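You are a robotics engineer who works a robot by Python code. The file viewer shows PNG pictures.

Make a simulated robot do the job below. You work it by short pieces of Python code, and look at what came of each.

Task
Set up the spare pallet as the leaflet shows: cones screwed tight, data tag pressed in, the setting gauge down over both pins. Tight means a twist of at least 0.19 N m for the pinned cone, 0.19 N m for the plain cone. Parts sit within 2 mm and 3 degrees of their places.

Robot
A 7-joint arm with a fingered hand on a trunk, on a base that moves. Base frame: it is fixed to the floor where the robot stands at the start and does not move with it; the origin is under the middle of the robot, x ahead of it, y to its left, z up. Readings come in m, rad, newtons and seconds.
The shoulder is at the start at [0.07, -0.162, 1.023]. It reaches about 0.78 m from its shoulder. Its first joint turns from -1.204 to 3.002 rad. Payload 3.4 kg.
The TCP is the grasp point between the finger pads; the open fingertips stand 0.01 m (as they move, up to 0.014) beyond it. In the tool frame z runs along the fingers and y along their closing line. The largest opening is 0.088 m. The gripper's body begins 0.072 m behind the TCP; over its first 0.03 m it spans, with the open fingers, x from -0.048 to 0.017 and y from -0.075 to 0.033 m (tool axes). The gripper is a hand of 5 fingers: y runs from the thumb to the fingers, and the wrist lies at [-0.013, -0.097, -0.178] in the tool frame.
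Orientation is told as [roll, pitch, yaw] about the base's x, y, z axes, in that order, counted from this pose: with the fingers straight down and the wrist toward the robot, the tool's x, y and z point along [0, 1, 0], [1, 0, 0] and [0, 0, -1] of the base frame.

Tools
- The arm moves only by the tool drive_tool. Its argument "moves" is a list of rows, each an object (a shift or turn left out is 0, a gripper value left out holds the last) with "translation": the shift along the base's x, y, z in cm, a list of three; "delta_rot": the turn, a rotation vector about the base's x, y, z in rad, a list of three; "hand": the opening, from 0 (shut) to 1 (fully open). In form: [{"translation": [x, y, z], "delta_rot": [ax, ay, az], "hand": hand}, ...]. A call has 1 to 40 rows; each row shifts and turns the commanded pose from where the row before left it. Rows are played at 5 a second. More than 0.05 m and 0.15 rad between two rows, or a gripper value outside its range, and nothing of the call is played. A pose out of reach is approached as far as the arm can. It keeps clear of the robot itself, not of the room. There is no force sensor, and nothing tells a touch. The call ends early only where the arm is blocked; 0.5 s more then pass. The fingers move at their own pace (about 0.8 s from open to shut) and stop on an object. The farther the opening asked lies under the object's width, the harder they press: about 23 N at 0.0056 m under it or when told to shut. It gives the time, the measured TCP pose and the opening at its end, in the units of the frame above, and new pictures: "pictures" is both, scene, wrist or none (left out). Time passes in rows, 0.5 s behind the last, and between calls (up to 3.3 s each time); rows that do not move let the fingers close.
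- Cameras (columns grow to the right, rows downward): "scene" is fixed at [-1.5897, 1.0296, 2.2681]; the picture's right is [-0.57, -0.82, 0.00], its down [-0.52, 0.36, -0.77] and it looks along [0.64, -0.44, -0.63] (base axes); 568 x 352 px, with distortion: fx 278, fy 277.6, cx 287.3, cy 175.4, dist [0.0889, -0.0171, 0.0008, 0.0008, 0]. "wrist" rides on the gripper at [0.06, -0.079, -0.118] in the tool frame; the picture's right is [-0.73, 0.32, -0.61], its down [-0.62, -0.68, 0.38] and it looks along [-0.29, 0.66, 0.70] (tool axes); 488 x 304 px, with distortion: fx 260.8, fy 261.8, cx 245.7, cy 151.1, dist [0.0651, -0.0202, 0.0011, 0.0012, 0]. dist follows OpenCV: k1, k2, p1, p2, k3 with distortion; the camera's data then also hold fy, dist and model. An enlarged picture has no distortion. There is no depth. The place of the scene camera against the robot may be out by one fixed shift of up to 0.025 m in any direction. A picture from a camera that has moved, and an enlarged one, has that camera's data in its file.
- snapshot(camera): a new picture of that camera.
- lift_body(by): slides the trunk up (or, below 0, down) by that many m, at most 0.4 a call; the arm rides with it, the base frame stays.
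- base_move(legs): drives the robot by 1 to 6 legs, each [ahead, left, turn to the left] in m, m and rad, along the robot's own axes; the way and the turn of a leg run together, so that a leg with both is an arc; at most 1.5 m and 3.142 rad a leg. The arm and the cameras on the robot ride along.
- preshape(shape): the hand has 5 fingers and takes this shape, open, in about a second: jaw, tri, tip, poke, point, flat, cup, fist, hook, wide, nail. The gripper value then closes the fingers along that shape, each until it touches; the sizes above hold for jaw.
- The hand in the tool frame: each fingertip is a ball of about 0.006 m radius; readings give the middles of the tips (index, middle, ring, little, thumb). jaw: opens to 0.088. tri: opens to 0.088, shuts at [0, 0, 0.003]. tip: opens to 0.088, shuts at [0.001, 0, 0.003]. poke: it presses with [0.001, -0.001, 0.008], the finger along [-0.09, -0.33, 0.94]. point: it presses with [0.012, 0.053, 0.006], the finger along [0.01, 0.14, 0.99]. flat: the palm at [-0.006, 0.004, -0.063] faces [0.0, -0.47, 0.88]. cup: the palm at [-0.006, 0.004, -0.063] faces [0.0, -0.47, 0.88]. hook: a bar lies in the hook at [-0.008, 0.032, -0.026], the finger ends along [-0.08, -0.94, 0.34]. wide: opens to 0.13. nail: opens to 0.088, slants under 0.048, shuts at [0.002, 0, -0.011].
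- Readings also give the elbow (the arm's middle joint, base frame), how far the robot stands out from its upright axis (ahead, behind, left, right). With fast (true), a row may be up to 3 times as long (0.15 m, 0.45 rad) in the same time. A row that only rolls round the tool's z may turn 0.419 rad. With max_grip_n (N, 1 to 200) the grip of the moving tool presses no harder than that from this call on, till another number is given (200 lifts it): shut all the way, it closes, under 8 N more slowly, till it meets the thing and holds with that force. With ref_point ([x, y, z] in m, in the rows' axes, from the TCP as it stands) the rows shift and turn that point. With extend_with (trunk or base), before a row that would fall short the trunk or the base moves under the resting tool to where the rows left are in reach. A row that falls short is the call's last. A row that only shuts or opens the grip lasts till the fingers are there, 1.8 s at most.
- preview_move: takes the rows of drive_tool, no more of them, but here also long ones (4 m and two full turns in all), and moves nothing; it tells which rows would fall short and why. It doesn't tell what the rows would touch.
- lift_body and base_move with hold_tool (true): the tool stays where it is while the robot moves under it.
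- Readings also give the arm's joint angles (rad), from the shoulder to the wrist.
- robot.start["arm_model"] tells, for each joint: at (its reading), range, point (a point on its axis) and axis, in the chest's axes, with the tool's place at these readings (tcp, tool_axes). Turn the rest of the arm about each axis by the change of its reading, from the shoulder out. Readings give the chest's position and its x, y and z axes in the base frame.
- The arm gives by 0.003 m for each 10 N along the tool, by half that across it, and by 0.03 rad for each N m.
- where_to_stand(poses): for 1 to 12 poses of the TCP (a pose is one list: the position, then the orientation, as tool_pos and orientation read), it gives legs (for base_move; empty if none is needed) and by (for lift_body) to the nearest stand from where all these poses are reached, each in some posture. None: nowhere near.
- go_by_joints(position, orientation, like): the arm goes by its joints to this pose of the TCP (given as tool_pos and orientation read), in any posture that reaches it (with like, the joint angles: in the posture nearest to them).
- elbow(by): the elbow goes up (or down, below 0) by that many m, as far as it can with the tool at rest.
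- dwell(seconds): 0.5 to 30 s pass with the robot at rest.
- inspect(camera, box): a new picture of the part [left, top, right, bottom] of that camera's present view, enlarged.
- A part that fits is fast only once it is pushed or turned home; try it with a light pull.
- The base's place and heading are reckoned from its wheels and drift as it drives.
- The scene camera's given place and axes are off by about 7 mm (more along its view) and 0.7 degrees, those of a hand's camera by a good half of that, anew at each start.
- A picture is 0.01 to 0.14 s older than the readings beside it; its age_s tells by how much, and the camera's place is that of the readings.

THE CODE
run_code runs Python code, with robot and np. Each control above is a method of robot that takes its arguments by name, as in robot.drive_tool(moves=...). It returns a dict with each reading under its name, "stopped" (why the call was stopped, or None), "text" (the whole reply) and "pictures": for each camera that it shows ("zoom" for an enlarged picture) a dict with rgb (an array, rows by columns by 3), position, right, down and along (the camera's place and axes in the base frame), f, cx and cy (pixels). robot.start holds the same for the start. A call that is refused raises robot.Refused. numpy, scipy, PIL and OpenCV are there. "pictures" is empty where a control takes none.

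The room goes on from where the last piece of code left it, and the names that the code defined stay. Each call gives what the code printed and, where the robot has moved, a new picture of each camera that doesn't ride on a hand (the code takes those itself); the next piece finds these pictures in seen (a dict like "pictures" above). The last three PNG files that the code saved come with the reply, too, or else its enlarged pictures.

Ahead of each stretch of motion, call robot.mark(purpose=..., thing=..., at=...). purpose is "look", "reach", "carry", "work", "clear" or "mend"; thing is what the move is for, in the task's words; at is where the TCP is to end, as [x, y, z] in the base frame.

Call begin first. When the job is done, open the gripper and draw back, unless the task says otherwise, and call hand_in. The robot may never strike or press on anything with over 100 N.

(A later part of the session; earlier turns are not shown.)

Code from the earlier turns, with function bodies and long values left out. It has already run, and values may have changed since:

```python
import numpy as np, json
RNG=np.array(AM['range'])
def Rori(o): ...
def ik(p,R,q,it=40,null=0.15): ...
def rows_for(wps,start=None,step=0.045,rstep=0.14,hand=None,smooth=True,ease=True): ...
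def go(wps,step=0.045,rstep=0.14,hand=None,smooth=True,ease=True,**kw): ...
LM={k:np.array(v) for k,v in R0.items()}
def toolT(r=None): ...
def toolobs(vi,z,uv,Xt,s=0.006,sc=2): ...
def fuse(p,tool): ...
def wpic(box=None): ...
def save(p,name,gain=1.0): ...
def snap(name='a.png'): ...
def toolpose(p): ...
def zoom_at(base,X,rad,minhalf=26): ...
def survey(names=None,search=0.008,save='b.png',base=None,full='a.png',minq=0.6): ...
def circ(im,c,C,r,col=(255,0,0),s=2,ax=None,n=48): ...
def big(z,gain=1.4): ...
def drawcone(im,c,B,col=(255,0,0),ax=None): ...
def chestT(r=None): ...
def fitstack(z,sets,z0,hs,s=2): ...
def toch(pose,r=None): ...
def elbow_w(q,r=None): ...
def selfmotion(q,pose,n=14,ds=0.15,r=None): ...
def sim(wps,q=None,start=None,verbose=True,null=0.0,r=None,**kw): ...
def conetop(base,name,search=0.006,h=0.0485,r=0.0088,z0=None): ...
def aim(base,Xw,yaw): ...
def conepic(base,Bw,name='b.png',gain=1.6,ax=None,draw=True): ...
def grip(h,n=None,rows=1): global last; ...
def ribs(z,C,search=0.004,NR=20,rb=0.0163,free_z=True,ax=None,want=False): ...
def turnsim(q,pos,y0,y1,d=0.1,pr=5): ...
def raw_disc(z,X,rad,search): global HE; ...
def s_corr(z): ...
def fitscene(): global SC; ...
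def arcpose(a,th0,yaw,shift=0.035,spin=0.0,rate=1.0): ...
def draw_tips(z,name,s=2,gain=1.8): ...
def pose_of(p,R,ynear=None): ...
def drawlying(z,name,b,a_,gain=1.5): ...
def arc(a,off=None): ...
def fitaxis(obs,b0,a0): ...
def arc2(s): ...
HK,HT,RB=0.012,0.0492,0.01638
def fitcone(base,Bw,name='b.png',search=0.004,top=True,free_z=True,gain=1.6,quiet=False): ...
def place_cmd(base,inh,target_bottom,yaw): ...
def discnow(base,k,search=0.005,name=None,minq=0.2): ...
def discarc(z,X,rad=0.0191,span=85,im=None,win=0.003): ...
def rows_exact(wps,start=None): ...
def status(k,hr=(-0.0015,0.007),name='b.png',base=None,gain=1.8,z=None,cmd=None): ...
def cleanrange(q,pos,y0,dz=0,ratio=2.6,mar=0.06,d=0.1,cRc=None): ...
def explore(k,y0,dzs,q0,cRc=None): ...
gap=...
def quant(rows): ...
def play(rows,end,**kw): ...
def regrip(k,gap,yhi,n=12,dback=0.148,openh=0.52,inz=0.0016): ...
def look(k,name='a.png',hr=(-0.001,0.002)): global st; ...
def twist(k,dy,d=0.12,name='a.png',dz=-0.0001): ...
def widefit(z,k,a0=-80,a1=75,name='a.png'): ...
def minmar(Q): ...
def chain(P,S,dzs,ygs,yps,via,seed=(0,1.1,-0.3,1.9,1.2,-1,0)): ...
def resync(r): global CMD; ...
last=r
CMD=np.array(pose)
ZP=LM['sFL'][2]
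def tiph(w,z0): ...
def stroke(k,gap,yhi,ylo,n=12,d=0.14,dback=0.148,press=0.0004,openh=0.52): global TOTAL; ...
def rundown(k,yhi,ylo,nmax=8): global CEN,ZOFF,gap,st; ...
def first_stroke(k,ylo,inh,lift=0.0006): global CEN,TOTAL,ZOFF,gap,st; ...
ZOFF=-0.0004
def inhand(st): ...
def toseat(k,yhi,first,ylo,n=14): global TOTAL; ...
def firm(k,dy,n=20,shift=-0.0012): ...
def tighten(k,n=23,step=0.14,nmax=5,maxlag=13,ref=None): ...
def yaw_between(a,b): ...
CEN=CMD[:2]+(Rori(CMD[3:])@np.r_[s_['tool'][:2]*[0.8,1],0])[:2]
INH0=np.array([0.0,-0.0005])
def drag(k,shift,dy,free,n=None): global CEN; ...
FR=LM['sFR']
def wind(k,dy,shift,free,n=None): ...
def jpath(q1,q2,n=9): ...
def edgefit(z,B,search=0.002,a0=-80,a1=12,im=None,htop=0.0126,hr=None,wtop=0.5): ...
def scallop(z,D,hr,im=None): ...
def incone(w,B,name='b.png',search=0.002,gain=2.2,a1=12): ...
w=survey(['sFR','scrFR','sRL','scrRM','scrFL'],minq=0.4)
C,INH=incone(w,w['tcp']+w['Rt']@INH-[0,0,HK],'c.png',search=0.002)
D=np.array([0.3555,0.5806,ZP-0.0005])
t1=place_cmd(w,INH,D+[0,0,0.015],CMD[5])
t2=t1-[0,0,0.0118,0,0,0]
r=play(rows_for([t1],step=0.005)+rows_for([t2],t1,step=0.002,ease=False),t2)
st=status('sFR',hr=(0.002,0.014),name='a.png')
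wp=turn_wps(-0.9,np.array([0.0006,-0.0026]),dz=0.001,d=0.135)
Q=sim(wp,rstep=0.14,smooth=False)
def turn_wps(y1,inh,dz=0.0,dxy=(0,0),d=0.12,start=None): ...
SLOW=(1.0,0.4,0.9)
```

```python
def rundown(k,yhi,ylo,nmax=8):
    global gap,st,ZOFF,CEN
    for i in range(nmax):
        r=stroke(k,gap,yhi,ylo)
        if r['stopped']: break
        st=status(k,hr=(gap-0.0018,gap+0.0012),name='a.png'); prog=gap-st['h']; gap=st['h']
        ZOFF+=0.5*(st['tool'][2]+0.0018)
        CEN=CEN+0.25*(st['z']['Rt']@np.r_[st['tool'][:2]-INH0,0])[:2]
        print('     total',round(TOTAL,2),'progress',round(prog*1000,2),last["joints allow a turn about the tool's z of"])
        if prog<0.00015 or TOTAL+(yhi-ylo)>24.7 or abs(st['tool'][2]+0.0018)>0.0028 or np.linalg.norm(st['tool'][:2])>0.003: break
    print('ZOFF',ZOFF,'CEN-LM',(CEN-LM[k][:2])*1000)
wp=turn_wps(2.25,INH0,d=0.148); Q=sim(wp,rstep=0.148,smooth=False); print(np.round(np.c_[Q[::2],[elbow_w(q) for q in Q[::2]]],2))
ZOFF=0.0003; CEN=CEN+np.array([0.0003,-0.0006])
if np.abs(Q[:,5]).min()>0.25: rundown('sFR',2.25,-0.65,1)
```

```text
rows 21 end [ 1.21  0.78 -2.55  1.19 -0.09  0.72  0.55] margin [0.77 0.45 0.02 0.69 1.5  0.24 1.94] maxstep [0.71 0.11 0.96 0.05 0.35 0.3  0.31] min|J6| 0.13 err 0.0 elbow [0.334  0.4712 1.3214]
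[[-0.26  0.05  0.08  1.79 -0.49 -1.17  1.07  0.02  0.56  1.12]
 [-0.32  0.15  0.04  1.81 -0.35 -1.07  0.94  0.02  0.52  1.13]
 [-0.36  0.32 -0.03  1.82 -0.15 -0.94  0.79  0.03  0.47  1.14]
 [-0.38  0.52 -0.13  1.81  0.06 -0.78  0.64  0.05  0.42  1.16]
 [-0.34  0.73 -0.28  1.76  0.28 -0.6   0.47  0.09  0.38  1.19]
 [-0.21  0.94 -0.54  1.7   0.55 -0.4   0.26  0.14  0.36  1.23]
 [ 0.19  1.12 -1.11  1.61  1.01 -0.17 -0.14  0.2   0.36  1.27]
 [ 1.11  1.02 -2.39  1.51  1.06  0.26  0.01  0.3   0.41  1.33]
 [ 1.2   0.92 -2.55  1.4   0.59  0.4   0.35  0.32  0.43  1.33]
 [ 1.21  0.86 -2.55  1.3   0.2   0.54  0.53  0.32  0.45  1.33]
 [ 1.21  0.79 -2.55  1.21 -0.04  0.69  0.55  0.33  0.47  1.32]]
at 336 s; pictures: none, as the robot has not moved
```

```python
def cleanrange2(q,pos,y0,dz=0,ratio=2.3,mar=0.1,d=0.1,cRc=None):
    c,Rc=cRc or chestT(); c=c+[0,0,dz]; out=[];ends=[];m6=abs(q[5])
    for sg in(-1,1):
        qq=q.copy(); y=y0
        for i in range(60):
            q2,e=ik(Rc.T@(np.array(pos)-c),Rc.T@Rori([0,0,y+sg*d]),qq,5,null=0)
            if e>5e-4 or np.abs(q2-qq).max()>ratio*d or np.minimum(q2-RNG[:,0],RNG[:,1]-q2).min()<mar or q2[3]<0.65 or q2[1]<0.2:break
            qq=q2;y+=sg*d;m6=min(m6,abs(qq[5]))
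        out.append(float(round(y,1))); ends.append(qq)
    return out,ends,float(round(m6,2))
def explore2(k,y0,dzs,q0,cRc=None,top=4):
    pos=LM[k]+[0,0,0.013]; c,Rc=cRc or chestT()
    for dz in dzs:
        fake={'chest position':c+[0,0,dz],'chest axes':Rc.T}; q,e=ik(*toch([*pos,0,0,y0],fake),np.array(q0,float),60,null=0.0)
        if e>1e-3: print(dz,'no ik'); continue
        res=[]
        for qs in selfmotion(q,[*pos,0,0,y0],22,0.2,fake):
            rg,en,m6=cleanrange2(qs,pos,y0,dz,cRc=(c,Rc)); res.append((round(rg[1]-rg[0],1),rg,m6,elbow_w(qs,fake).round(2).tolist(),np.round(qs,2).tolist()))
        res.sort(reverse=True); print(k,'dz',dz)
        for x in res[:top]: print('   ',x)
explore2('sFR',0.3,(0,-0.06,-0.12),[-0.38,0.6,-0.15,1.8,0.15,-0.72,0.58])
```

```text
sFR dz 0
    (5.5, [-0.4, 5.1], 0.02, [0.22, 0.37, 1.27], [0.44, 1.1, -1.54, 1.79, -0.27, -0.74, 1.82])
    (5.1, [-0.4, 4.7], 0.02, [0.21, 0.37, 1.27], [0.33, 1.1, -1.4, 1.79, -0.25, -0.73, 1.73])
    (4.6, [-0.4, 4.2], 0.02, [0.2, 0.36, 1.26], [0.22, 1.08, -1.26, 1.79, -0.22, -0.72, 1.65])
    (4.1, [-0.4, 3.7], 0.02, [0.19, 0.36, 1.25], [0.12, 1.06, -1.12, 1.79, -0.2, -0.7, 1.56])
sFR dz -0.06
    (4.8, [-0.2, 4.6], 0.01, [0.26, 0.36, 1.28], [0.96, 1.2, -2.08, 2.03, -0.22, -0.86, 1.95])
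    (4.2, [-0.2, 4.0], 0.01, [0.25, 0.36, 1.27], [0.84, 1.22, -1.94, 2.03, -0.2, -0.85, 1.88])
    (3.6, [-0.2, 3.4], 0.01, [0.27, 0.37, 1.28], [1.07, 1.17, -2.23, 2.03, -0.24, -0.87, 2.02])
    (3.3, [-0.2, 3.1], 0.02, [0.28, 0.38, 1.29], [1.17, 1.14, -2.37, 2.03, -0.26, -0.89, 2.1])
sFR dz -0.12
    (2.1, [-0.0, 2.1], 0.56, [0.06, 0.38, 1.08], [-0.46, 0.69, 0.05, 2.23, 0.34, -1.08, 0.49])
    (2.0, [-0.0, 2.0], 0.71, [0.04, 0.4, 1.06], [-0.45, 0.57, 0.12, 2.23, 0.36, -1.12, 0.35])
    (1.9, [-0.0, 1.9], 0.88, [0.03, 0.43, 1.04], [-0.43, 0.46, 0.19, 2.23, 0.37, -1.17, 0.21])
    (1.7, [0.1, 1.8], 1.05, [0.02, 0.46, 1.03], [-0.4, 0.34, 0.26, 2.23, 0.38, -1.22, 0.08])
at 336 s; pictures: none, as the robot has not moved
```

```python
import inspect as _i
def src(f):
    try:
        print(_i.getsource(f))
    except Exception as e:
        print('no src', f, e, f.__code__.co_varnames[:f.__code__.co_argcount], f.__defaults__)
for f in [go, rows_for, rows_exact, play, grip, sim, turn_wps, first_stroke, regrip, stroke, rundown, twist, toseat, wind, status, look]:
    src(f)
print(CMD, last.keys())
print({k:v for k,v in last.items() if k not in ('pictures','text')})
```

```text
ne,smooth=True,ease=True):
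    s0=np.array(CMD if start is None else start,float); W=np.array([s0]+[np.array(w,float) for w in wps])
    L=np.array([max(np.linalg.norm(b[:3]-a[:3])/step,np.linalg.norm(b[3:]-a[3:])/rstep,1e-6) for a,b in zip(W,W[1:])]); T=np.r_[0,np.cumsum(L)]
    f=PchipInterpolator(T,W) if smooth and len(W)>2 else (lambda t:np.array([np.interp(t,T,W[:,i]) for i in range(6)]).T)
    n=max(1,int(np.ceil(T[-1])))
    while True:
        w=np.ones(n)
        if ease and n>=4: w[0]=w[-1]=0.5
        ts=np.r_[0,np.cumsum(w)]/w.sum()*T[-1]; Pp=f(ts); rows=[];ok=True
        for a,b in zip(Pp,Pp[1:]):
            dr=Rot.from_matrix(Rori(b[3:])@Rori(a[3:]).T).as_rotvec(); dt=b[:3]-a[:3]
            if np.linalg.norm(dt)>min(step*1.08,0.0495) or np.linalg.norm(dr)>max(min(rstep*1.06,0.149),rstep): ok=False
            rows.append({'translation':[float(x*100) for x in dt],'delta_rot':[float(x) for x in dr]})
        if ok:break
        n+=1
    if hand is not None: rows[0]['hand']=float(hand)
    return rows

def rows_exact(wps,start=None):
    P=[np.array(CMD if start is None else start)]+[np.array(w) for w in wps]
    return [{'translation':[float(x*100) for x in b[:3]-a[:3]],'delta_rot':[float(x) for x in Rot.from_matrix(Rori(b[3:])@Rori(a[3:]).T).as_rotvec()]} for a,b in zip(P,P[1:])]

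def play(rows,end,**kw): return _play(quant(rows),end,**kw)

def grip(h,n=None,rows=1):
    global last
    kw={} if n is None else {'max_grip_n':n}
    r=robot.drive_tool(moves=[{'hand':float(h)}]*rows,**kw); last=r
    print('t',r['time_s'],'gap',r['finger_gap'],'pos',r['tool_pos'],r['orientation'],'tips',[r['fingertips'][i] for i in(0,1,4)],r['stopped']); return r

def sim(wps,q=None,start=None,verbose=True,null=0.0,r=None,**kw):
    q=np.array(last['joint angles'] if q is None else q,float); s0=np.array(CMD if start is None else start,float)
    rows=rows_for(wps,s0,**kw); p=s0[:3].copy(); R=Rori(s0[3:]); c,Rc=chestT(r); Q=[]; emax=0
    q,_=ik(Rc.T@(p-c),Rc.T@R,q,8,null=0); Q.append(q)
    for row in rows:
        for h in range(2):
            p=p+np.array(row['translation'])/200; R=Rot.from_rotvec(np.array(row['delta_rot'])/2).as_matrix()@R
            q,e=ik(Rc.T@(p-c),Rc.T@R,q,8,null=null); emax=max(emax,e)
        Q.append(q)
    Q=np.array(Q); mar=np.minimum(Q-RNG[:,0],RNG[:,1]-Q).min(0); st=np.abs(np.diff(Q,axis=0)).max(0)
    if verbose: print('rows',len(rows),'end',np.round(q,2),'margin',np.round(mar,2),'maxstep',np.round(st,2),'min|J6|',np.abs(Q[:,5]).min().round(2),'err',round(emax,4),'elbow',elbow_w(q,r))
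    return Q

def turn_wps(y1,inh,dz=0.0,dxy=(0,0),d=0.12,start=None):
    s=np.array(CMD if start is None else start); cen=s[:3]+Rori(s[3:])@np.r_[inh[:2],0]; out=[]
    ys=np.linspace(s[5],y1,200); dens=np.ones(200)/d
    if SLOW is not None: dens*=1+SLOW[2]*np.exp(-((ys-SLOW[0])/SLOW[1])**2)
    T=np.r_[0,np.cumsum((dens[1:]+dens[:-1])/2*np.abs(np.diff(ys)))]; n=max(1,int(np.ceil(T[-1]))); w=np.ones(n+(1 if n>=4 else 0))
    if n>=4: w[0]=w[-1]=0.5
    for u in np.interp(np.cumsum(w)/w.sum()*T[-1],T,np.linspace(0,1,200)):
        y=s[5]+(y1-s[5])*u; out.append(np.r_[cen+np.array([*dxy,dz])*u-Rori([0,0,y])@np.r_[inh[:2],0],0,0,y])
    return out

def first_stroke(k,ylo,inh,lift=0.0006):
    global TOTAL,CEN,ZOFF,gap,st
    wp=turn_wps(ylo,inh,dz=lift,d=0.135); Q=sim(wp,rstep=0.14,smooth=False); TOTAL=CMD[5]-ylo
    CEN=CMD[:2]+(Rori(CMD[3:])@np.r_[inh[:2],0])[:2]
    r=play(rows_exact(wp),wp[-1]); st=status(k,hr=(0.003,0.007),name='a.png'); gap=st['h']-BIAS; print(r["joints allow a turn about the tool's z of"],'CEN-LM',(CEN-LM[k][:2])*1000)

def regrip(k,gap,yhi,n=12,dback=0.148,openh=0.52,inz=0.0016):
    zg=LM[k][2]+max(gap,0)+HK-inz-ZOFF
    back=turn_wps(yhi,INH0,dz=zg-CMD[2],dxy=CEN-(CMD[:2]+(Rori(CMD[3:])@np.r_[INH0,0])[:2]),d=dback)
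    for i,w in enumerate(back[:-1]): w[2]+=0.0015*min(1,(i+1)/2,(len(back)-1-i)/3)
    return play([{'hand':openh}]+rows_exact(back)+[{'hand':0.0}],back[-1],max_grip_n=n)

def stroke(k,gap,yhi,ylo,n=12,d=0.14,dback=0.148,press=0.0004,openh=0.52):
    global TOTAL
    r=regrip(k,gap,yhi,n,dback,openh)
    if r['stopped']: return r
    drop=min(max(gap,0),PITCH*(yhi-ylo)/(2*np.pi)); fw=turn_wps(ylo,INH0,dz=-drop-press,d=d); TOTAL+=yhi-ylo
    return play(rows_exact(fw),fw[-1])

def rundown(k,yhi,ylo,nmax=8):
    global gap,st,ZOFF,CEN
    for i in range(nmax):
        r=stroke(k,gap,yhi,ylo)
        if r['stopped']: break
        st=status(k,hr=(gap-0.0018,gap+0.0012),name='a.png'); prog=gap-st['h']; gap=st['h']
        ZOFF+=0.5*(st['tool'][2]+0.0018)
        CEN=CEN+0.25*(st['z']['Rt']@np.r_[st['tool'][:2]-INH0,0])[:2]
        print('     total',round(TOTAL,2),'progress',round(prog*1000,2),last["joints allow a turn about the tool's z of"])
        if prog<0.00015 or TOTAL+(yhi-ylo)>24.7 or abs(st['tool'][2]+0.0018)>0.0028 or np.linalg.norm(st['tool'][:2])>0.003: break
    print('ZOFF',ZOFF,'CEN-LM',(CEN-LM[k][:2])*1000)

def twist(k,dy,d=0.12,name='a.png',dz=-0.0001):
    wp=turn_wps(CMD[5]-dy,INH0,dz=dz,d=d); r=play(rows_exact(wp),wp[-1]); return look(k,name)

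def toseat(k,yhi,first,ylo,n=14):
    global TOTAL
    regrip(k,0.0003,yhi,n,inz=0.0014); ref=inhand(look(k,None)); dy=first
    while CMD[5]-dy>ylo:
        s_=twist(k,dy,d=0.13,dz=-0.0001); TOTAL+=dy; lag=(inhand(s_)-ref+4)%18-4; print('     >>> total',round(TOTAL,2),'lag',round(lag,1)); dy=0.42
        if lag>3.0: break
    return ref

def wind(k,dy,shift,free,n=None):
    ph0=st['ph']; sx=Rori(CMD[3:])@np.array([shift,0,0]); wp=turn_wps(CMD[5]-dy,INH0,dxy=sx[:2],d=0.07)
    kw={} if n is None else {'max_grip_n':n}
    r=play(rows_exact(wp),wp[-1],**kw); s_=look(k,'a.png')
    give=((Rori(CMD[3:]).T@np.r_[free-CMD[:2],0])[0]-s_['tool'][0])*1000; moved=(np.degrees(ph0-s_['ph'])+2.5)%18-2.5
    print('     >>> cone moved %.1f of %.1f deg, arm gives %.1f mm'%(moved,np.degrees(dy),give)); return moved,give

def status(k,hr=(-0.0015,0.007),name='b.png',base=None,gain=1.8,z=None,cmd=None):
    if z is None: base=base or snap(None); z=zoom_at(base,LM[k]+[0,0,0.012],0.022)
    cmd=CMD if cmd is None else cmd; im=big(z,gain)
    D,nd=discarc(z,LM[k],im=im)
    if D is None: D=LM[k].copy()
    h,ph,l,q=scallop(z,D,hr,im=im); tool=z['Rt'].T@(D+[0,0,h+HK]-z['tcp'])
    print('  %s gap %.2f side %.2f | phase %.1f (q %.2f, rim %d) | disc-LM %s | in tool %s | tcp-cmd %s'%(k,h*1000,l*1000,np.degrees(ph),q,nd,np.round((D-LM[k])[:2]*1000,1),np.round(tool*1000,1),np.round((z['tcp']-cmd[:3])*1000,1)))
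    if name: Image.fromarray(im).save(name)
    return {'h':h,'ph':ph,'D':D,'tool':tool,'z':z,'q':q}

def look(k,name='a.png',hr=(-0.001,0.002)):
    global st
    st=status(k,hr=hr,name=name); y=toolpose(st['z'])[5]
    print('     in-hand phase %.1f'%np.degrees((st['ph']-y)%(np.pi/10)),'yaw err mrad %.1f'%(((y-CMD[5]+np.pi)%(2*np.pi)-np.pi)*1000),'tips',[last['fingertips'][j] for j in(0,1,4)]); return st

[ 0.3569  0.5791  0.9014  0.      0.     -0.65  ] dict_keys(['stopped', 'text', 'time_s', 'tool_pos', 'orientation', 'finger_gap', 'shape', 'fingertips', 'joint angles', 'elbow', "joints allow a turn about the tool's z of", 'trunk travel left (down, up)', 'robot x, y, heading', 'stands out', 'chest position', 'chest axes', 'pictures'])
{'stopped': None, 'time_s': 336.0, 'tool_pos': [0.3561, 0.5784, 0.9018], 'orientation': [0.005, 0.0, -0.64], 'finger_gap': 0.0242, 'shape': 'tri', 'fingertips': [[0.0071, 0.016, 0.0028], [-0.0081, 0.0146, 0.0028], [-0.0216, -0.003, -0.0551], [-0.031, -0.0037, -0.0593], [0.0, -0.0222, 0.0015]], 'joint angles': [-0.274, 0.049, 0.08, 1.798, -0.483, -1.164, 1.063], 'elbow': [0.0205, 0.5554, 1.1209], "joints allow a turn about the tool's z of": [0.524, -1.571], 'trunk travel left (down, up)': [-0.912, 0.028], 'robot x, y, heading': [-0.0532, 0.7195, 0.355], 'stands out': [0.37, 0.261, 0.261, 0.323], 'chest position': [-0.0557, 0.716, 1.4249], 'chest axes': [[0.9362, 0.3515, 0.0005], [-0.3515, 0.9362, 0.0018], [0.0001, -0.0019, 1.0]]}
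at 336 s; pictures: none, as the robot has not moved
```

```python
q=np.array(last['joint angles'])
for y in [0.0,0.3,0.6,0.9,1.2]:
    wp=turn_wps(y,INH0,d=0.148)
    print('yaw',y); Q=sim(wp,rstep=0.15,smooth=False)
    sm=selfmotion(Q[-1],wp[-1],n=8,ds=0.2)
    for s in sm: 
        rg,ends,m6=cleanrange2(s,wp[-1][:3],y)
        print('     ',np.round(s,2),elbow_w(s).round(3),rg,m6)
```

```text
yaw 0.0
rows 6 end [-0.38  0.42 -0.08  1.82 -0.05 -0.86  0.71] margin [0.78 0.45 2.48 0.69 2.37 0.24 1.94] maxstep [0.03 0.08 0.04 0.02 0.09 0.06 0.07] min|J6| 0.86 err 0.0 elbow [0.0372 0.4476 1.1504]
      [-0.16 -0.3   0.67  1.82  0.13 -0.91 -0.45] [0.016 0.652 1.125] [0.0, 0.0] 0.91
      [-0.22 -0.23  0.57  1.82  0.11 -0.89 -0.31] [0.008 0.627 1.122] [0.0, 0.0] 0.89
      [-0.26 -0.14  0.47  1.82  0.09 -0.88 -0.17] [0.003 0.6   1.121] [0.0, 0.0] 0.88
      [-0.3  -0.06  0.38  1.82  0.07 -0.87 -0.02] [0.001 0.573 1.122] [0.0, 0.0] 0.87
      [-0.34  0.03  0.28  1.82  0.05 -0.86  0.12] [0.002 0.546 1.124] [0.0, 0.0] 0.86
      [-0.36  0.13  0.19  1.82  0.02 -0.86  0.27] [0.007 0.519 1.128] [0.0, 2.3] 0.49
      [-0.37  0.22  0.11  1.82 -0.   -0.86  0.42] [0.014 0.494 1.134] [0.0, 1.0] 0.35
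      [-0.38  0.32  0.02  1.82 -0.03 -0.86  0.57] [0.024 0.47  1.142] [-0.1, 1.0] 0.25
      [-0.38  0.42 -0.08  1.82 -0.05 -0.86  0.71] [0.037 0.448 1.15 ] [-0.3, 0.9] 0.27
      [-0.36  0.51 -0.17  1.82 -0.08 -0.87  0.86] [0.052 0.428 1.16 ] [-0.5, 0.9] 0.23
      [-0.34  0.6  -0.27  1.82 -0.1  -0.88  1.  ] [0.07  0.411 1.171] [-0.7, 0.9] 0.21
      [-0.3   0.69 -0.38  1.82 -0.12 -0.89  1.14] [0.088 0.397 1.182] [-0.6, 0.9] 0.2
      [-0.25  0.77 -0.5   1.82 -0.13 -0.91  1.27] [0.108 0.386 1.194] [-0.5, 1.0] 0.1
      [-0.19  0.84 -0.62  1.82 -0.14 -0.92  1.39] [0.127 0.379 1.205] [-0.5, 2.0] 0.01
      [-0.11  0.9  -0.76  1.82 -0.15 -0.93  1.5 ] [0.145 0.374 1.216] [-0.4, 2.5] 0.01
      [-0.02  0.95 -0.89  1.82 -0.16 -0.94  1.6 ] [0.163 0.372 1.226] [-0.4, 3.2] 0.01
      [ 0.07  0.99 -1.04  1.82 -0.17 -0.96  1.69] [0.179 0.372 1.235] [-0.4, 3.7] 0.01
yaw 0.3
rows 8 end [-0.37  0.63 -0.2   1.79  0.17 -0.69  0.55] margin [0.77 0.45 2.37 0.69 2.37 0.24 1.94] maxstep [0.03 0.1  0.06 0.02 0.1  0.08 0.08] min|J6| 0.69 err 0.0 elbow [0.0676 0.4012 1.1783]
      [-0.25 -0.09  0.53  1.79  0.39 -0.97 -0.59] [0.013 0.586 1.119] [0.3, 0.3] 0.97
      [-0.29 -0.    0.43  1.79  0.39 -0.92 -0.46] [0.01  0.558 1.121] [0.3, 0.3] 0.92
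      [-0.33  0.09  0.33  1.79  0.38 -0.88 -0.32] [0.01  0.53  1.125] [0.3, 0.3] 0.88
      [-0.36  0.18  0.24  1.79  0.36 -0.84 -0.18] [0.013 0.503 1.131] [0.3, 2.0] 0.75
      [-0.38  0.28  0.15  1.79  0.34 -0.8  -0.04] [0.02  0.478 1.139] [0.3, 2.1] 0.62
      [-0.39  0.37  0.07  1.79  0.3  -0.77  0.11] [0.029 0.455 1.148] [0.1, 2.3] 0.48
      [-0.39  0.46 -0.02  1.79  0.26 -0.74  0.26] [0.04  0.434 1.157] [-0.0, 1.0] 0.35
      [-0.38  0.55 -0.11  1.79  0.22 -0.71  0.41] [0.053 0.416 1.168] [-0.1, 1.0] 0.25
      [-0.37  0.63 -0.2   1.79  0.17 -0.69  0.55] [0.068 0.401 1.178] [-0.3, 0.9] 0.27
      [-0.34  0.71 -0.29  1.79  0.12 -0.68  0.7 ] [0.083 0.388 1.189] [-0.5, 0.9] 0.23
      [-0.31  0.78 -0.39  1.79  0.07 -0.67  0.84] [0.099 0.378 1.2  ] [-0.7, 0.9] 0.21
      [-0.26  0.85 -0.5   1.79  0.02 -0.67  0.98] [0.115 0.371 1.211] [-0.6, 1.0] 0.11
      [-0.21  0.91 -0.61  1.79 -0.03 -0.67  1.12] [0.131 0.365 1.221] [-0.5, 1.0] 0.1
      [-0.14  0.96 -0.73  1.79 -0.08 -0.67  1.24] [0.147 0.362 1.23 ] [-0.5, 2.0] 0.01
      [-0.06  1.   -0.86  1.79 -0.12 -0.68  1.36] [0.162 0.36  1.239] [-0.4, 2.6] 0.01
      [ 0.03  1.04 -0.99  1.79 -0.16 -0.69  1.46] [0.176 0.36  1.248] [-0.4, 3.2] 0.01
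      [ 0.13  1.07 -1.13  1.79 -0.19 -0.7   1.56] [0.19  0.361 1.255] [-0.4, 3.8] 0.01
yaw 0.6
rows 10 end [-0.29  0.85 -0.41  1.73  0.42 -0.49  0.37] margin [0.77 0.45 2.16 0.69 2.37 0.24 1.94] maxstep [0.04 0.1  0.1  0.03 0.11 0.09 0.09] min|J6| 0.49 err 0.0 elbow [0.1133 0.3671 1.2137]
      [-0.31  0.17  0.35  1.73  0.65 -0.96 -0.7 ] [0.026 0.51  1.128] [0.6, 1.6] 0.96
      [-0.34  0.27  0.25  1.73  0.67 -0.89 -0.58] [0.03  0.482 1.136] [0.5, 1.8] 0.88
      [-0.36  0.36  0.15  1.73  0.67 -0.81 -0.45] [0.037 0.457 1.146] [0.4, 2.0] 0.8
      [-0.37  0.46  0.06  1.73  0.66 -0.74 -0.33] [0.047 0.434 1.157] [0.3, 2.1] 0.69
      [-0.37  0.55 -0.03  1.73  0.64 -0.68 -0.19] [0.059 0.414 1.169] [0.2, 2.2] 0.56
      [-0.36  0.64 -0.13  1.73  0.6  -0.62 -0.06] [0.072 0.398 1.181] [0.1, 2.3] 0.44
      [-0.35  0.72 -0.22  1.73  0.55 -0.57  0.08] [0.086 0.385 1.193] [0.0, 1.0] 0.33
      [-0.32  0.79 -0.31  1.73  0.49 -0.53  0.22] [0.1   0.375 1.204] [-0.1, 1.0] 0.24
      [-0.29  0.85 -0.41  1.73  0.42 -0.49  0.37] [0.113 0.367 1.214] [-0.3, 0.9] 0.27
      [-0.24  0.91 -0.5   1.73  0.34 -0.47  0.51] [0.126 0.362 1.223] [-0.5, 0.9] 0.24
      [-0.2   0.95 -0.59  1.73  0.26 -0.45  0.65] [0.139 0.358 1.232] [-0.7, 0.9] 0.21
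      [-0.14  1.   -0.69  1.73  0.18 -0.43  0.78] [0.15  0.355 1.24 ] [-0.6, 1.0] 0.11
      [-0.08  1.03 -0.79  1.73  0.1  -0.43  0.92] [0.162 0.354 1.247] [-0.5, 1.0] 0.1
      [-0.01  1.06 -0.9   1.73  0.02 -0.42  1.05] [0.172 0.353 1.254] [-0.5, 2.0] 0.01
      [ 0.07  1.09 -1.01  1.73 -0.05 -0.42  1.17] [0.183 0.354 1.26 ] [-0.4, 2.7] 0.01
      [ 0.15  1.11 -1.13  1.73 -0.13 -0.43  1.29] [0.193 0.355 1.267] [-0.4, 3.3] 0.01
      [ 0.23  1.12 -1.25  1.73 -0.2  -0.44  1.4 ] [0.203 0.356 1.272] [-0.4, 3.9] 0.01
yaw 0.9
rows 12 end [-0.02  1.06 -0.82  1.65  0.77 -0.27  0.07] margin [0.77 0.45 1.75 0.69 2.09 0.24 1.94] maxstep [0.12 0.11 0.19 0.04 0.16 0.11 0.14] min|J6| 0.27 err 0.0 elbow [0.1722 0.3532 1.254 ]
      [-0.32  0.49  0.09  1.65  0.96 -0.85 -0.79] [0.065 0.431 1.158] [0.5, 1.9] 0.83
      [-0.32  0.59 -0.02  1.65  0.99 -0.75 -0.7 ] [0.077 0.41  1.172] [0.3, 2.0] 0.75
      [-0.31  0.69 -0.13  1.65  1.01 -0.66 -0.61] [0.091 0.392 1.187] [0.3, 2.1] 0.66
      [-0.29  0.78 -0.25  1.65  1.01 -0.57 -0.51] [0.106 0.378 1.201] [0.2, 2.2] 0.56
      [-0.25  0.86 -0.37  1.65  1.   -0.49 -0.41] [0.122 0.368 1.215] [0.1, 2.3] 0.46
      [-0.2   0.93 -0.49  1.65  0.97 -0.42 -0.3 ] [0.137 0.361 1.227] [0.0, 1.0] 0.37
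      [-0.15  0.98 -0.6   1.65  0.92 -0.36 -0.18] [0.15  0.357 1.238] [-0.1, 1.0] 0.29
      [-0.08  1.02 -0.71  1.65  0.85 -0.31 -0.06] [0.162 0.354 1.247] [-0.2, 1.0] 0.23
      [-0.02  1.06 -0.82  1.65  0.77 -0.27  0.07] [0.172 0.353 1.254] [-0.3, 0.9] 0.27
      [ 0.04  1.08 -0.91  1.65  0.68 -0.24  0.2 ] [0.181 0.353 1.26 ] [-0.4, 0.9] 0.24
      [ 0.09  1.1  -1.    1.65  0.58 -0.22  0.33] [0.188 0.353 1.265] [-0.6, 0.9] 0.22
      [ 0.15  1.11 -1.08  1.65  0.47 -0.2   0.47] [0.195 0.354 1.269] [-0.6, 0.9] 0.2
      [ 0.2   1.13 -1.15  1.65  0.36 -0.19  0.61] [0.2   0.354 1.273] [-0.6, 1.0] 0.11
      [ 0.25  1.13 -1.22  1.65  0.24 -0.18  0.74] [0.206 0.355 1.277] [-0.5, 1.9] 0.02
      [ 0.3   1.14 -1.29  1.65  0.13 -0.18  0.88] [0.211 0.356 1.28 ] [-0.5, 2.5] 0.01
      [ 0.35  1.15 -1.35  1.65  0.01 -0.18  1.02] [0.215 0.357 1.283] [-0.4, 3.2] 0.01
      [ 0.4   1.15 -1.42  1.65 -0.11 -0.18  1.16] [0.22  0.359 1.286] [-0.4, 3.8] 0.01
yaw 1.2
rows 14 end [ 0.95  1.09 -2.14  1.55  1.21  0.15 -0.15] margin [0.77 0.45 0.42 0.69 1.4  0.24 1.94] maxstep [0.62 0.11 0.84 0.05 0.53 0.26 0.37] min|J6| 0.06 err 0.0 elbow [0.2753 0.3876 1.3161]
      [ 0.71  1.13 -1.8   1.55  0.08  0.06  0.87] [0.252 0.373 1.302] [-0.4, 3.1] 0.02
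      [ 0.73  1.13 -1.82  1.55  0.22  0.06  0.73] [0.253 0.374 1.303] [-0.5, 2.5] 0.02
      [ 0.75  1.13 -1.85  1.55  0.37  0.07  0.6 ] [0.255 0.375 1.304] [1.1, 1.9] 0.02
      [ 0.77  1.13 -1.88  1.55  0.51  0.07  0.46] [0.257 0.376 1.306] [1.2, 1.7] 0.07
      [ 0.79  1.12 -1.91  1.55  0.65  0.08  0.33] [0.259 0.377 1.307] [1.2, 1.6] 0.08
      [ 0.82  1.12 -1.95  1.55  0.8   0.09  0.2 ] [0.262 0.379 1.308] [1.2, 1.2] 0.09
      [ 0.85  1.11 -2.    1.55  0.94  0.1   0.07] [0.265 0.381 1.31 ] [1.2, 1.2] 0.1
      [ 0.89  1.1  -2.06  1.55  1.08  0.12 -0.05] [0.269 0.383 1.313] [1.2, 1.2] 0.12
      [ 0.95  1.09 -2.14  1.55  1.21  0.15 -0.15] [0.275 0.388 1.316] [1.2, 1.3] 0.15
      [ 1.02  1.07 -2.25  1.55  1.33  0.2  -0.23] [0.283 0.394 1.32 ] [1.2, 1.3] 0.2
      [ 1.09  1.03 -2.38  1.55  1.43  0.26 -0.28] [0.293 0.402 1.325] [1.2, 1.2] 0.26
      [ 1.16  0.99 -2.51  1.55  1.51  0.33 -0.3 ] [0.304 0.414 1.33 ] [1.2, 1.2] 0.33
at 336 s; pictures: none, as the robot has not moved
```

```python
k='sFR'
robot.mark(purpose='work',thing='plain cone',at=[float(x) for x in CMD[:3]])
zg=LM[k][2]+gap+HK-0.0016-ZOFF
back=turn_wps(0.5,INH0,dz=zg+0.0015-CMD[2],dxy=CEN-(CMD[:2]+(Rori(CMD[3:])@np.r_[INH0,0])[:2]),d=0.148)
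r=play([{'hand':0.54}]+rows_exact(back),back[-1])
print(r['elbow'])
q=np.array(r['joint angles'])
for s in selfmotion(q,CMD,n=8,ds=0.15):
    rg,ends,m6=cleanrange2(s,CMD[:3],CMD[5]); print('     ',np.round(s,2),elbow_w(s).round(3),rg,m6)
print(elbow_w(q))
```

```text
t 339.2 pos [0.3557, 0.5815, 0.905] ori [-0.005, -0.003, 0.499] err mm/mrad [-0.3  0.7  0.5 -5.  -3.  -1. ] gap 0.0475 q [-0.319, 0.819, -0.374, 1.777, 0.265, -0.56, 0.545] chest z 1.4249
[0.1054, 0.3713, 1.2076]
      [-0.37  0.33  0.16  1.77  0.55 -0.81 -0.31] [0.029 0.464 1.144] [0.4, 2.0] 0.76
      [-0.38  0.4   0.09  1.77  0.54 -0.77 -0.21] [0.036 0.446 1.151] [0.3, 2.1] 0.67
      [-0.39  0.47  0.03  1.77  0.52 -0.73 -0.11] [0.044 0.43  1.159] [0.2, 2.2] 0.57
      [-0.39  0.54 -0.04  1.77  0.49 -0.69  0.  ] [0.053 0.416 1.168] [0.1, 2.3] 0.47
      [-0.38  0.61 -0.11  1.77  0.46 -0.65  0.11] [0.063 0.403 1.176] [0.0, 1.1] 0.37
      [-0.37  0.67 -0.18  1.77  0.42 -0.62  0.22] [0.073 0.393 1.185] [-0.1, 1.0] 0.31
      [-0.36  0.72 -0.24  1.77  0.38 -0.6   0.33] [0.084 0.384 1.193] [-0.2, 1.0] 0.25
      [-0.34  0.78 -0.31  1.77  0.33 -0.58  0.43] [0.095 0.376 1.201] [-0.3, 1.0] 0.2
      [-0.31  0.83 -0.38  1.77  0.28 -0.56  0.54] [0.106 0.37  1.209] [-0.4, 0.9] 0.26
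      [-0.28  0.87 -0.45  1.77  0.23 -0.54  0.65] [0.116 0.365 1.217] [-0.6, 0.9] 0.24
      [-0.24  0.91 -0.53  1.77  0.17 -0.53  0.75] [0.127 0.361 1.224] [-0.6, 0.9] 0.22
      [-0.2   0.95 -0.6   1.77  0.12 -0.52  0.86] [0.137 0.358 1.231] [-0.6, 1.0] 0.13
      [-0.16  0.98 -0.68  1.77  0.07 -0.52  0.96] [0.147 0.356 1.237] [-0.5, 1.0] 0.12
      [-0.11  1.02 -0.77  1.77  0.02 -0.52  1.05] [0.157 0.354 1.243] [-0.5, 1.0] 0.11
      [-0.05  1.04 -0.85  1.77 -0.03 -0.52  1.15] [0.166 0.354 1.249] [-0.4, 2.0] 0.03
      [ 0.01  1.07 -0.94  1.77 -0.08 -0.52  1.23] [0.175 0.353 1.255] [-0.4, 2.4] 0.03
      [ 0.07  1.09 -1.04  1.77 -0.13 -0.53  1.32] [0.184 0.354 1.26 ] [-0.4, 2.9] 0.03
[0.1032 0.37   1.2083]
at 339 s; pictures: scene
```

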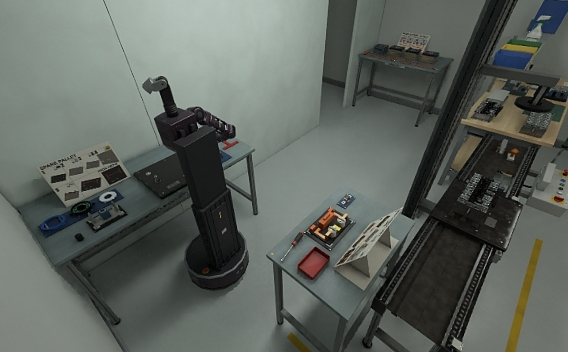

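```python
r=robot.elbow(by=-0.045); last=r
print(r['text'])
q=np.array(r['joint angles']); print(cleanrange2(q,CMD[:3],CMD[5]))
wp=turn_wps(2.2,INH0,d=0.148); Q=sim(wp,rstep=0.15,smooth=False)
```

```text
time_s: 340.2
tool_pos: [0.3556, 0.5817, 0.9049]
orientation: [0.0, -0.001, 0.499]
finger_gap: 0.0475
shape: tri
fingertips: [[0.0072, 0.0302, 0.0032], [-0.008, 0.0294, 0.0039], [-0.0202, -0.0065, -0.0461], [-0.0311, -0.0073, -0.0519], [-0.0002, -0.031, 0.0025]]
joint angles: [-0.393, 0.525, -0.028, 1.77, 0.492, -0.691, -0.019]
elbow: [0.0505, 0.4179, 1.1689]
trunk travel left (down, up): [-0.912, 0.028]
robot x, y, heading: [-0.0532, 0.7195, 0.355]
stands out: [0.394, 0.261, 0.261, 0.382]
chest position: [-0.056, 0.7156, 1.4233]
chest axes: [[0.9361, 0.3516, 0.0005], [-0.3516, 0.9361, 0.0014], [0.0, -0.0015, 1.0]]
([0.1, 2.3], [array([-0.3783,  0.2115,  0.1474,  1.8349,  0.1096, -0.8497,  0.2332]), array([ 0.317 ,  0.8225, -0.7389,  1.1968,  1.612 , -1.3032, -2.0093])], 0.49)
rows 13 end [ 0.27  0.83 -0.69  1.23  1.62 -1.25 -1.94] margin [0.76 0.93 1.87 0.74 1.2  0.16 1.07] maxstep [0.07 0.11 0.12 0.05 0.22 0.11 0.26] min|J6| 0.5 err 0.0 elbow [0.2173 0.415  1.2157]
at 340 s; pictures: scene
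```

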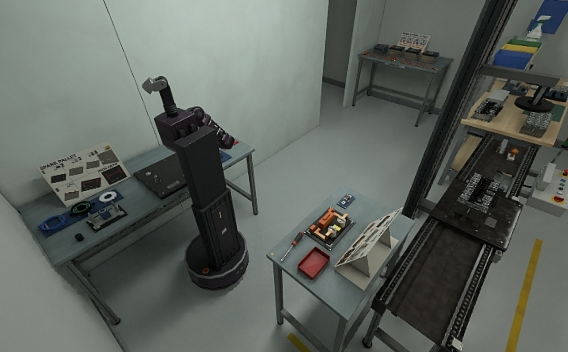

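```python
rundown(k,2.22,0.15,nmax=2)
```

```text
t 346.0 pos [0.3544, 0.5803, 0.9025] ori [0.001, -0.003, 2.223] err mm/mrad [-0.8 -0.6 -0.5  1.  -3.   3. ] gap 0.0272 q [0.283, 0.834, -0.723, 1.218, 1.63, -1.251, -1.96] chest z 1.425
t 350.6 pos [0.3559, 0.5803, 0.9027] ori [0.0, -0.003, 0.151] err mm/mrad [-0.1 -0.3  0.5  0.  -3.   1. ] gap 0.0235 q [-0.394, 0.312, 0.07, 1.819, 0.136, -0.803, 0.304] chest z 1.4234
  sFR gap 3.92 side -0.03 | phase 12.2 (q 0.87, rim 40) | disc-LM [ 0.6 -0.1] | in tool [-0.6 -0.4 -2.1] | tcp-cmd [ 0.4 -0.2  0.2]
     total 4.92 progress 0.45 [0.698, -0.873]
t 357.3 pos [0.3555, 0.5806, 0.9024] ori [0.002, -0.005, 2.218] err mm/mrad [ 0.2 -0.2 -0.2  2.  -5.  -2. ] gap 0.0249 q [0.311, 0.852, -0.787, 1.215, 1.676, -1.218, -1.96] chest z 1.4244
t 362.0 pos [0.355, 0.5808, 0.902] ori [-0.001, 0.004, 0.146] err mm/mrad [-1.1  0.3  0.2 -1.   4.  -4. ] gap 0.0249 q [-0.393, 0.34, 0.045, 1.817, 0.124, -0.808, 0.347] chest z 1.4261
  sFR gap 3.54 side -0.04 | phase 4.4 (q 0.77, rim 42) | disc-LM [-0.3  0.9] | in tool [ 0.9 -0.1 -2. ] | tcp-cmd [-0.6 -0.6  0.2]
     total 6.99 progress 0.38 [0.698, -0.873]
ZOFF 7.210652766515181e-05 CEN-LM [0.08  0.809]
at 362 s; pictures: scene, a.png
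```

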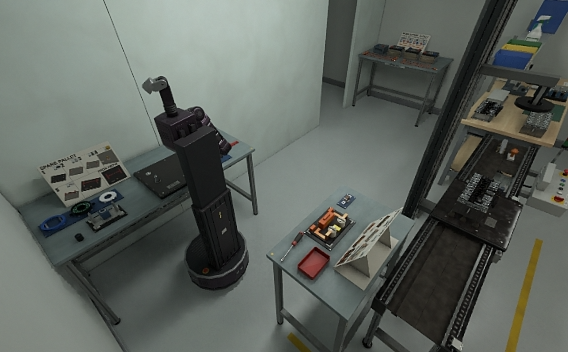

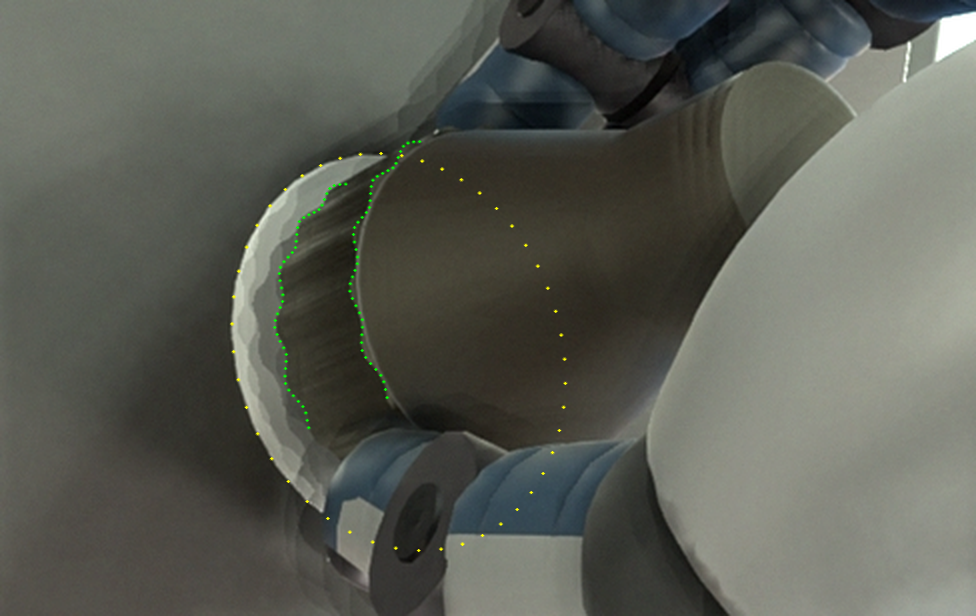

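```python
def safe(yhi):
    wp=turn_wps(yhi,INH0,d=0.148); Q=sim(wp,rstep=0.15,smooth=False,verbose=False)
    return np.abs(Q[:,5]).min(), np.abs(np.diff(Q,axis=0)).max(), np.minimum(Q-RNG[:,0],RNG[:,1]-Q).min()
def rundown2(k,yhi,ylo,nmax,m6min=0.36):
    for i in range(nmax):
        s=safe(yhi); print('  safe',np.round(s,2))
        if s[0]<m6min or s[2]<0.04: print('posture'); return
        if TOTAL+(yhi-ylo)>24.7: print('near seat'); return
        g0=gap; rundown(k,yhi,ylo,nmax=1)
        if last['stopped'] or g0-gap<0.00015 or abs(st['tool'][2]+0.0018)>0.0028 or np.linalg.norm(st['tool'][:2])>0.003: print('check'); return
rundown2(k,2.25,0.15,4)
```

```text
safe [0.33 0.36 0.22]
posture
at 362 s; pictures: none, as the robot has not moved
```

```python
q=np.array(last['joint angles']); c,Rc=chestT()
for dz in [0,-0.04,-0.08,-0.12,-0.16,-0.2]:
    r2=dict(last); r2['chest position']=list(c+[0,0,dz])
    qq=q.copy()
    for d_ in np.linspace(0,dz,8):
        qq,e=ik(Rc.T@(CMD[:3]-c-[0,0,d_]),Rc.T@Rori(CMD[3:]),qq,6,null=0)
    print('dz',dz,np.round(qq,2))
    for s in selfmotion(qq,CMD,n=4,ds=0.15,r=r2):
        rg,ends,m6=cleanrange2(s,CMD[:3],CMD[5],cRc=chestT(r2),ratio=2.6,mar=0.05); print('     ',np.round(s,2),elbow_w(s,r2).round(3),rg,m6,np.round(ends[1],2))
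```

```text
dz 0 [-0.39  0.34  0.04  1.81  0.12 -0.8   0.35]
      [-0.36  0.61 -0.23  1.81  0.01 -0.78  0.79] [0.066 0.407 1.175] [-0.5, 0.9] 0.2 [ 0.13  1.1  -1.04  1.63  0.71 -0.2   0.18]
      [-0.38  0.54 -0.16  1.81  0.04 -0.78  0.68] [0.054 0.419 1.167] [-0.4, 0.9] 0.22 [ 0.07  1.09 -0.95  1.63  0.8  -0.22  0.05]
      [-0.39  0.47 -0.09  1.81  0.07 -0.79  0.57] [0.043 0.432 1.159] [-0.2, 0.9] 0.25 [ 0.01  1.06 -0.85  1.63  0.89 -0.25 -0.08]
      [-0.39  0.41 -0.02  1.81  0.09 -0.79  0.46] [0.033 0.447 1.152] [-0.1, 1.0] 0.24 [ 0.08  1.08 -0.94  1.6   1.21 -0.24 -0.43]
      [-0.39  0.34  0.04  1.81  0.12 -0.8   0.35] [0.025 0.463 1.145] [0.0, 1.0] 0.33 [-0.04  1.03 -0.74  1.6   1.24 -0.33 -0.55]
      [-0.38  0.27  0.11  1.81  0.15 -0.81  0.23] [0.017 0.48  1.14 ] [0.1, 2.5] 0.43 [ 0.39  0.8  -0.84  1.14  1.61 -1.35 -2.13]
      [-0.37  0.2   0.17  1.81  0.17 -0.82  0.12] [0.011 0.499 1.134] [0.1, 2.4] 0.55 [ 0.31  0.78 -0.7   1.16  1.56 -1.35 -2.06]
      [-0.36  0.13  0.24  1.81  0.19 -0.84  0.01] [0.007 0.518 1.13 ] [0.1, 2.3] 0.66 [ 0.24  0.76 -0.56  1.19  1.51 -1.35 -1.99]
      [-0.34  0.06  0.31  1.81  0.21 -0.86 -0.1 ] [0.004 0.538 1.126] [0.1, 0.1] 0.86 [-0.34  0.06  0.31  1.81  0.21 -0.86 -0.1 ]
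dz -0.04 [-0.42  0.37  0.07  1.97  0.15 -0.94  0.36]
      [-0.4   0.67 -0.19  1.97  0.06 -0.9   0.8 ] [0.068 0.39  1.148] [-0.6, 1.0] 0.24 [ 0.16  1.21 -1.03  1.76  0.99 -0.24 -0.1 ]
      [-0.41  0.59 -0.12  1.97  0.08 -0.91  0.69] [0.055 0.403 1.138] [-0.5, 1.0] 0.28 [ 0.07  1.19 -0.91  1.76  1.05 -0.28 -0.19]
      [-0.42  0.52 -0.06  1.97  0.11 -0.92  0.58] [0.043 0.418 1.128] [-0.3, 1.0] 0.33 [-0.03  1.15 -0.77  1.76  1.09 -0.33 -0.29]
      [-0.42  0.44  0.01  1.97  0.13 -0.93  0.47] [0.032 0.434 1.119] [-0.2, 2.5] 0.4 [ 0.42  0.92 -0.89  1.33  1.68 -1.34 -2.01]
      [-0.42  0.37  0.07  1.97  0.15 -0.94  0.36] [0.022 0.452 1.111] [-0.1, 2.4] 0.49 [ 0.33  0.91 -0.76  1.35  1.64 -1.34 -1.94]
      [-0.41  0.29  0.13  1.97  0.17 -0.95  0.25] [0.014 0.471 1.104] [0.0, 2.3] 0.59 [ 0.25  0.89 -0.63  1.37  1.6  -1.33 -1.87]
      [-0.4   0.21  0.19  1.97  0.18 -0.97  0.14] [0.008 0.492 1.097] [0.1, 2.2] 0.71 [ 0.17  0.86 -0.5   1.4   1.56 -1.33 -1.8 ]
      [-0.38  0.13  0.26  1.97  0.2  -0.98  0.03] [0.003 0.513 1.092] [0.1, 2.1] 0.82 [ 0.09  0.82 -0.38  1.43  1.5  -1.33 -1.72]
      [-0.36  0.06  0.32  1.97  0.21 -1.   -0.07] [0.    0.535 1.088] [0.1, 0.1] 1.0 [-0.36  0.06  0.32  1.97  0.21 -1.   -0.07]
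dz -0.08 [-0.43  0.4   0.1   2.12  0.18 -1.08  0.38]
      [-0.42  0.72 -0.15  2.12  0.12 -1.02  0.81] [0.073 0.376 1.12 ] [-0.3, 1.0] 0.35 [-0.01  1.27 -0.77  1.9   1.01 -0.35 -0.11]
      [-0.43  0.65 -0.08  2.12  0.14 -1.03  0.7 ] [0.059 0.389 1.108] [-0.4, 2.5] 0.38 [ 0.45  1.01 -0.9   1.48  1.73 -1.36 -1.92]
      [-0.44  0.57 -0.02  2.12  0.15 -1.04  0.59] [0.046 0.405 1.097] [-0.4, 2.4] 0.44 [ 0.36  1.01 -0.79  1.5   1.7  -1.34 -1.85]
      [-0.44  0.48  0.04  2.12  0.17 -1.06  0.49] [0.035 0.422 1.086] [-0.3, 2.3] 0.52 [ 0.28  1.   -0.67  1.52  1.68 -1.32 -1.77]
      [-0.43  0.4   0.1   2.12  0.18 -1.08  0.38] [0.025 0.442 1.076] [-0.2, 2.2] 0.63 [ 0.19  0.98 -0.55  1.54  1.65 -1.3  -1.7 ]
      [-0.42  0.32  0.16  2.12  0.19 -1.09  0.27] [0.016 0.462 1.067] [0.0, 2.2] 0.75 [ 0.15  0.94 -0.47  1.54  1.6  -1.35 -1.69]
      [-0.4   0.23  0.22  2.12  0.2  -1.11  0.16] [0.01  0.485 1.059] [0.1, 2.1] 0.86 [ 0.07  0.91 -0.35  1.57  1.55 -1.35 -1.62]
      [-0.38  0.15  0.28  2.12  0.21 -1.13  0.06] [0.005 0.508 1.053] [0.1, 2.0] 0.97 [-0.    0.85 -0.22  1.6   1.49 -1.36 -1.54]
      [-0.35  0.07  0.34  2.12  0.21 -1.15 -0.05] [0.002 0.531 1.048] [0.1, 0.1] 1.15 [-0.35  0.07  0.34  2.12  0.21 -1.15 -0.05]
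dz -0.12 [-0.42  0.44  0.14  2.25  0.23 -1.22  0.4 ]
      [-0.43  0.78 -0.09  2.25  0.19 -1.14  0.82] [0.081 0.364 1.093] [-0.1, 2.3] 0.42 [ 0.34  1.11 -0.73  1.64  1.76 -1.3  -1.69]
      [-0.44  0.7  -0.03  2.25  0.2  -1.15  0.71] [0.067 0.378 1.079] [-0.1, 2.3] 0.47 [ 0.3   1.08 -0.66  1.64  1.73 -1.33 -1.69]
      [-0.44  0.61  0.03  2.25  0.21 -1.17  0.61] [0.054 0.394 1.065] [-0.1, 2.2] 0.54 [ 0.22  1.08 -0.57  1.67  1.71 -1.3  -1.61]
      [-0.43  0.52  0.08  2.25  0.22 -1.2   0.5 ] [0.043 0.412 1.052] [-0.1, 2.2] 0.64 [ 0.18  1.05 -0.5   1.67  1.68 -1.34 -1.6 ]
      [-0.42  0.44  0.14  2.25  0.23 -1.22  0.4 ] [0.032 0.432 1.04 ] [-0.1, 2.1] 0.77 [ 0.09  1.03 -0.39  1.69  1.65 -1.32 -1.53]
      [-0.41  0.35  0.19  2.25  0.23 -1.24  0.29] [0.024 0.454 1.03 ] [-0.1, 2.0] 0.9 [ 0.01  0.99 -0.27  1.72  1.6  -1.31 -1.44]
      [-0.38  0.26  0.25  2.25  0.23 -1.27  0.19] [0.018 0.478 1.02 ] [0.0, 1.9] 1.02 [-0.07  0.93 -0.15  1.75  1.53 -1.32 -1.36]
      [-0.36  0.18  0.3   2.25  0.23 -1.29  0.08] [0.013 0.502 1.013] [0.1, 1.8] 1.14 [-0.13  0.85 -0.02  1.79  1.45 -1.36 -1.28]
      [-0.33  0.09  0.36  2.25  0.22 -1.31 -0.02] [0.011 0.527 1.007] [0.1, 0.1] 1.31 [-0.33  0.09  0.36  2.25  0.22 -1.31 -0.02]
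dz -0.16 [-0.39  0.48  0.18  2.37  0.28 -1.37  0.42]
      [-0.42  0.84 -0.03  2.37  0.27 -1.25  0.84] [0.093 0.353 1.066] [0.0, 2.2] 0.47 [ 0.22  1.15 -0.51  1.77  1.76 -1.34 -1.53]
      [-0.42  0.75  0.03  2.37  0.28 -1.28  0.73] [0.079 0.368 1.049] [0.0, 2.2] 0.52 [ 0.2   1.13 -0.47  1.77  1.74 -1.36 -1.53]
      [-0.42  0.66  0.08  2.37  0.28 -1.31  0.63] [0.067 0.384 1.032] [0.1, 2.1] 0.63 [ 0.12  1.13 -0.4   1.8   1.73 -1.31 -1.45]
      [-0.41  0.57  0.13  2.37  0.28 -1.34  0.53] [0.056 0.403 1.017] [0.1, 2.1] 0.79 [ 0.09  1.1  -0.34  1.8   1.7  -1.35 -1.44]
      [-0.39  0.48  0.18  2.37  0.28 -1.37  0.42] [0.046 0.424 1.004] [0.1, 2.0] 0.94 [ 0.    1.07 -0.23  1.82  1.66 -1.33 -1.36]
      [-0.37  0.4   0.22  2.37  0.28 -1.39  0.33] [0.04  0.444 0.993] [0.1, 1.9] 1.05 [-0.07  1.02 -0.11  1.86  1.6  -1.33 -1.27]
dz -0.2 [-0.39  0.85  0.07  2.47  0.37 -1.39  0.8 ]
      [-0.36  1.2  -0.16  2.47  0.34 -1.25  1.19] [0.154 0.316 1.107] [0.1, 0.9] 0.51 [-1.08  1.49  0.48  2.26  0.97 -0.51  0.25]
      [-0.39  1.12 -0.09  2.47  0.35 -1.28  1.1 ] [0.141 0.321 1.088] [0.1, 1.5] 0.48 [-1.1   1.62  0.51  2.08  1.85 -0.53 -0.89]
      [-0.4   1.03 -0.03  2.47  0.36 -1.32  1.  ] [0.127 0.329 1.068] [0.1, 1.7] 0.49 [-1.08  1.71  0.47  2.    2.09 -0.6  -1.24]
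      [-0.4   0.94  0.02  2.47  0.37 -1.35  0.9 ] [0.114 0.339 1.048] [0.1, 1.8] 0.5 [-1.07  1.76  0.43  1.97  2.21 -0.63 -1.4 ]
      [-0.39  0.85  0.07  2.47  0.37 -1.39  0.8 ] [0.101 0.353 1.028] [0.1, 1.9] 0.45 [-1.08  1.81  0.42  1.94  2.29 -0.67 -1.53]
at 362 s; pictures: none, as the robot has not moved
```

```python
grip(0.56)
r=robot.lift_body(by=-0.08,hold_tool=True); last=r
print(r['text']); print(CMD)
q=np.array(r['joint angles']); print(cleanrange2(q,CMD[:3],CMD[5],ratio=2.6,mar=0.05)); print(safe(2.15))
st=status(k,hr=(gap-0.001,gap+0.001),name='a.png')
```

```text
t 363.6 gap 0.0489 pos [0.3547, 0.5811, 0.9021] [-0.001, 0.004, 0.148] tips [[0.0071, 0.0296, 0.0044], [-0.0075, 0.03, 0.0034], [0.0003, -0.0314, 0.0018]] None
time_s: 365.4
tool_pos: [0.3554, 0.5789, 0.9026]
orientation: [-0.001, 0.004, 0.148]
finger_gap: 0.0489
shape: tri
fingertips: [[0.0071, 0.0296, 0.0044], [-0.0075, 0.03, 0.0034], [-0.0205, -0.0058, -0.0472], [-0.0302, -0.0074, -0.0515], [0.0003, -0.0314, 0.0018]]
joint angles: [-0.431, 0.407, 0.101, 2.121, 0.185, -1.08, 0.382]
elbow: [0.026, 0.4412, 1.0795]
trunk travel left (down, up): [-0.832, 0.108]
robot x, y, heading: [-0.0532, 0.7195, 0.355]
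stands out: [0.392, 0.261, 0.261, 0.351]
chest position: [-0.055, 0.715, 1.3461]
chest axes: [[0.9362, 0.3516, 0.0004], [-0.3516, 0.9362, 0.0016], [0.0002, -0.0017, 1.0]]
[0.3561 0.5805 0.9018 0.     0.     0.15  ]
([-0.2, 2.2], [array([-0.3778,  0.2126,  0.1266,  2.1344, -0.077 , -1.2077,  0.5456]), array([ 0.1915,  0.982 , -0.5584,  1.5438,  1.6467, -1.3008, -1.6955])], 0.62)
(np.float64(0.6275193770601741), np.float64(0.23935942794453208), np.float64(0.10838022898389532))
  sFR gap 3.46 side 0.04 | phase 4.2 (q 0.82, rim 59) | disc-LM [ 0.1 -0.2] | in tool [ 0.6  0.2 -1.3] | tcp-cmd [-0.5 -1.5  0.8]
at 365 s; pictures: scene, a.png
```

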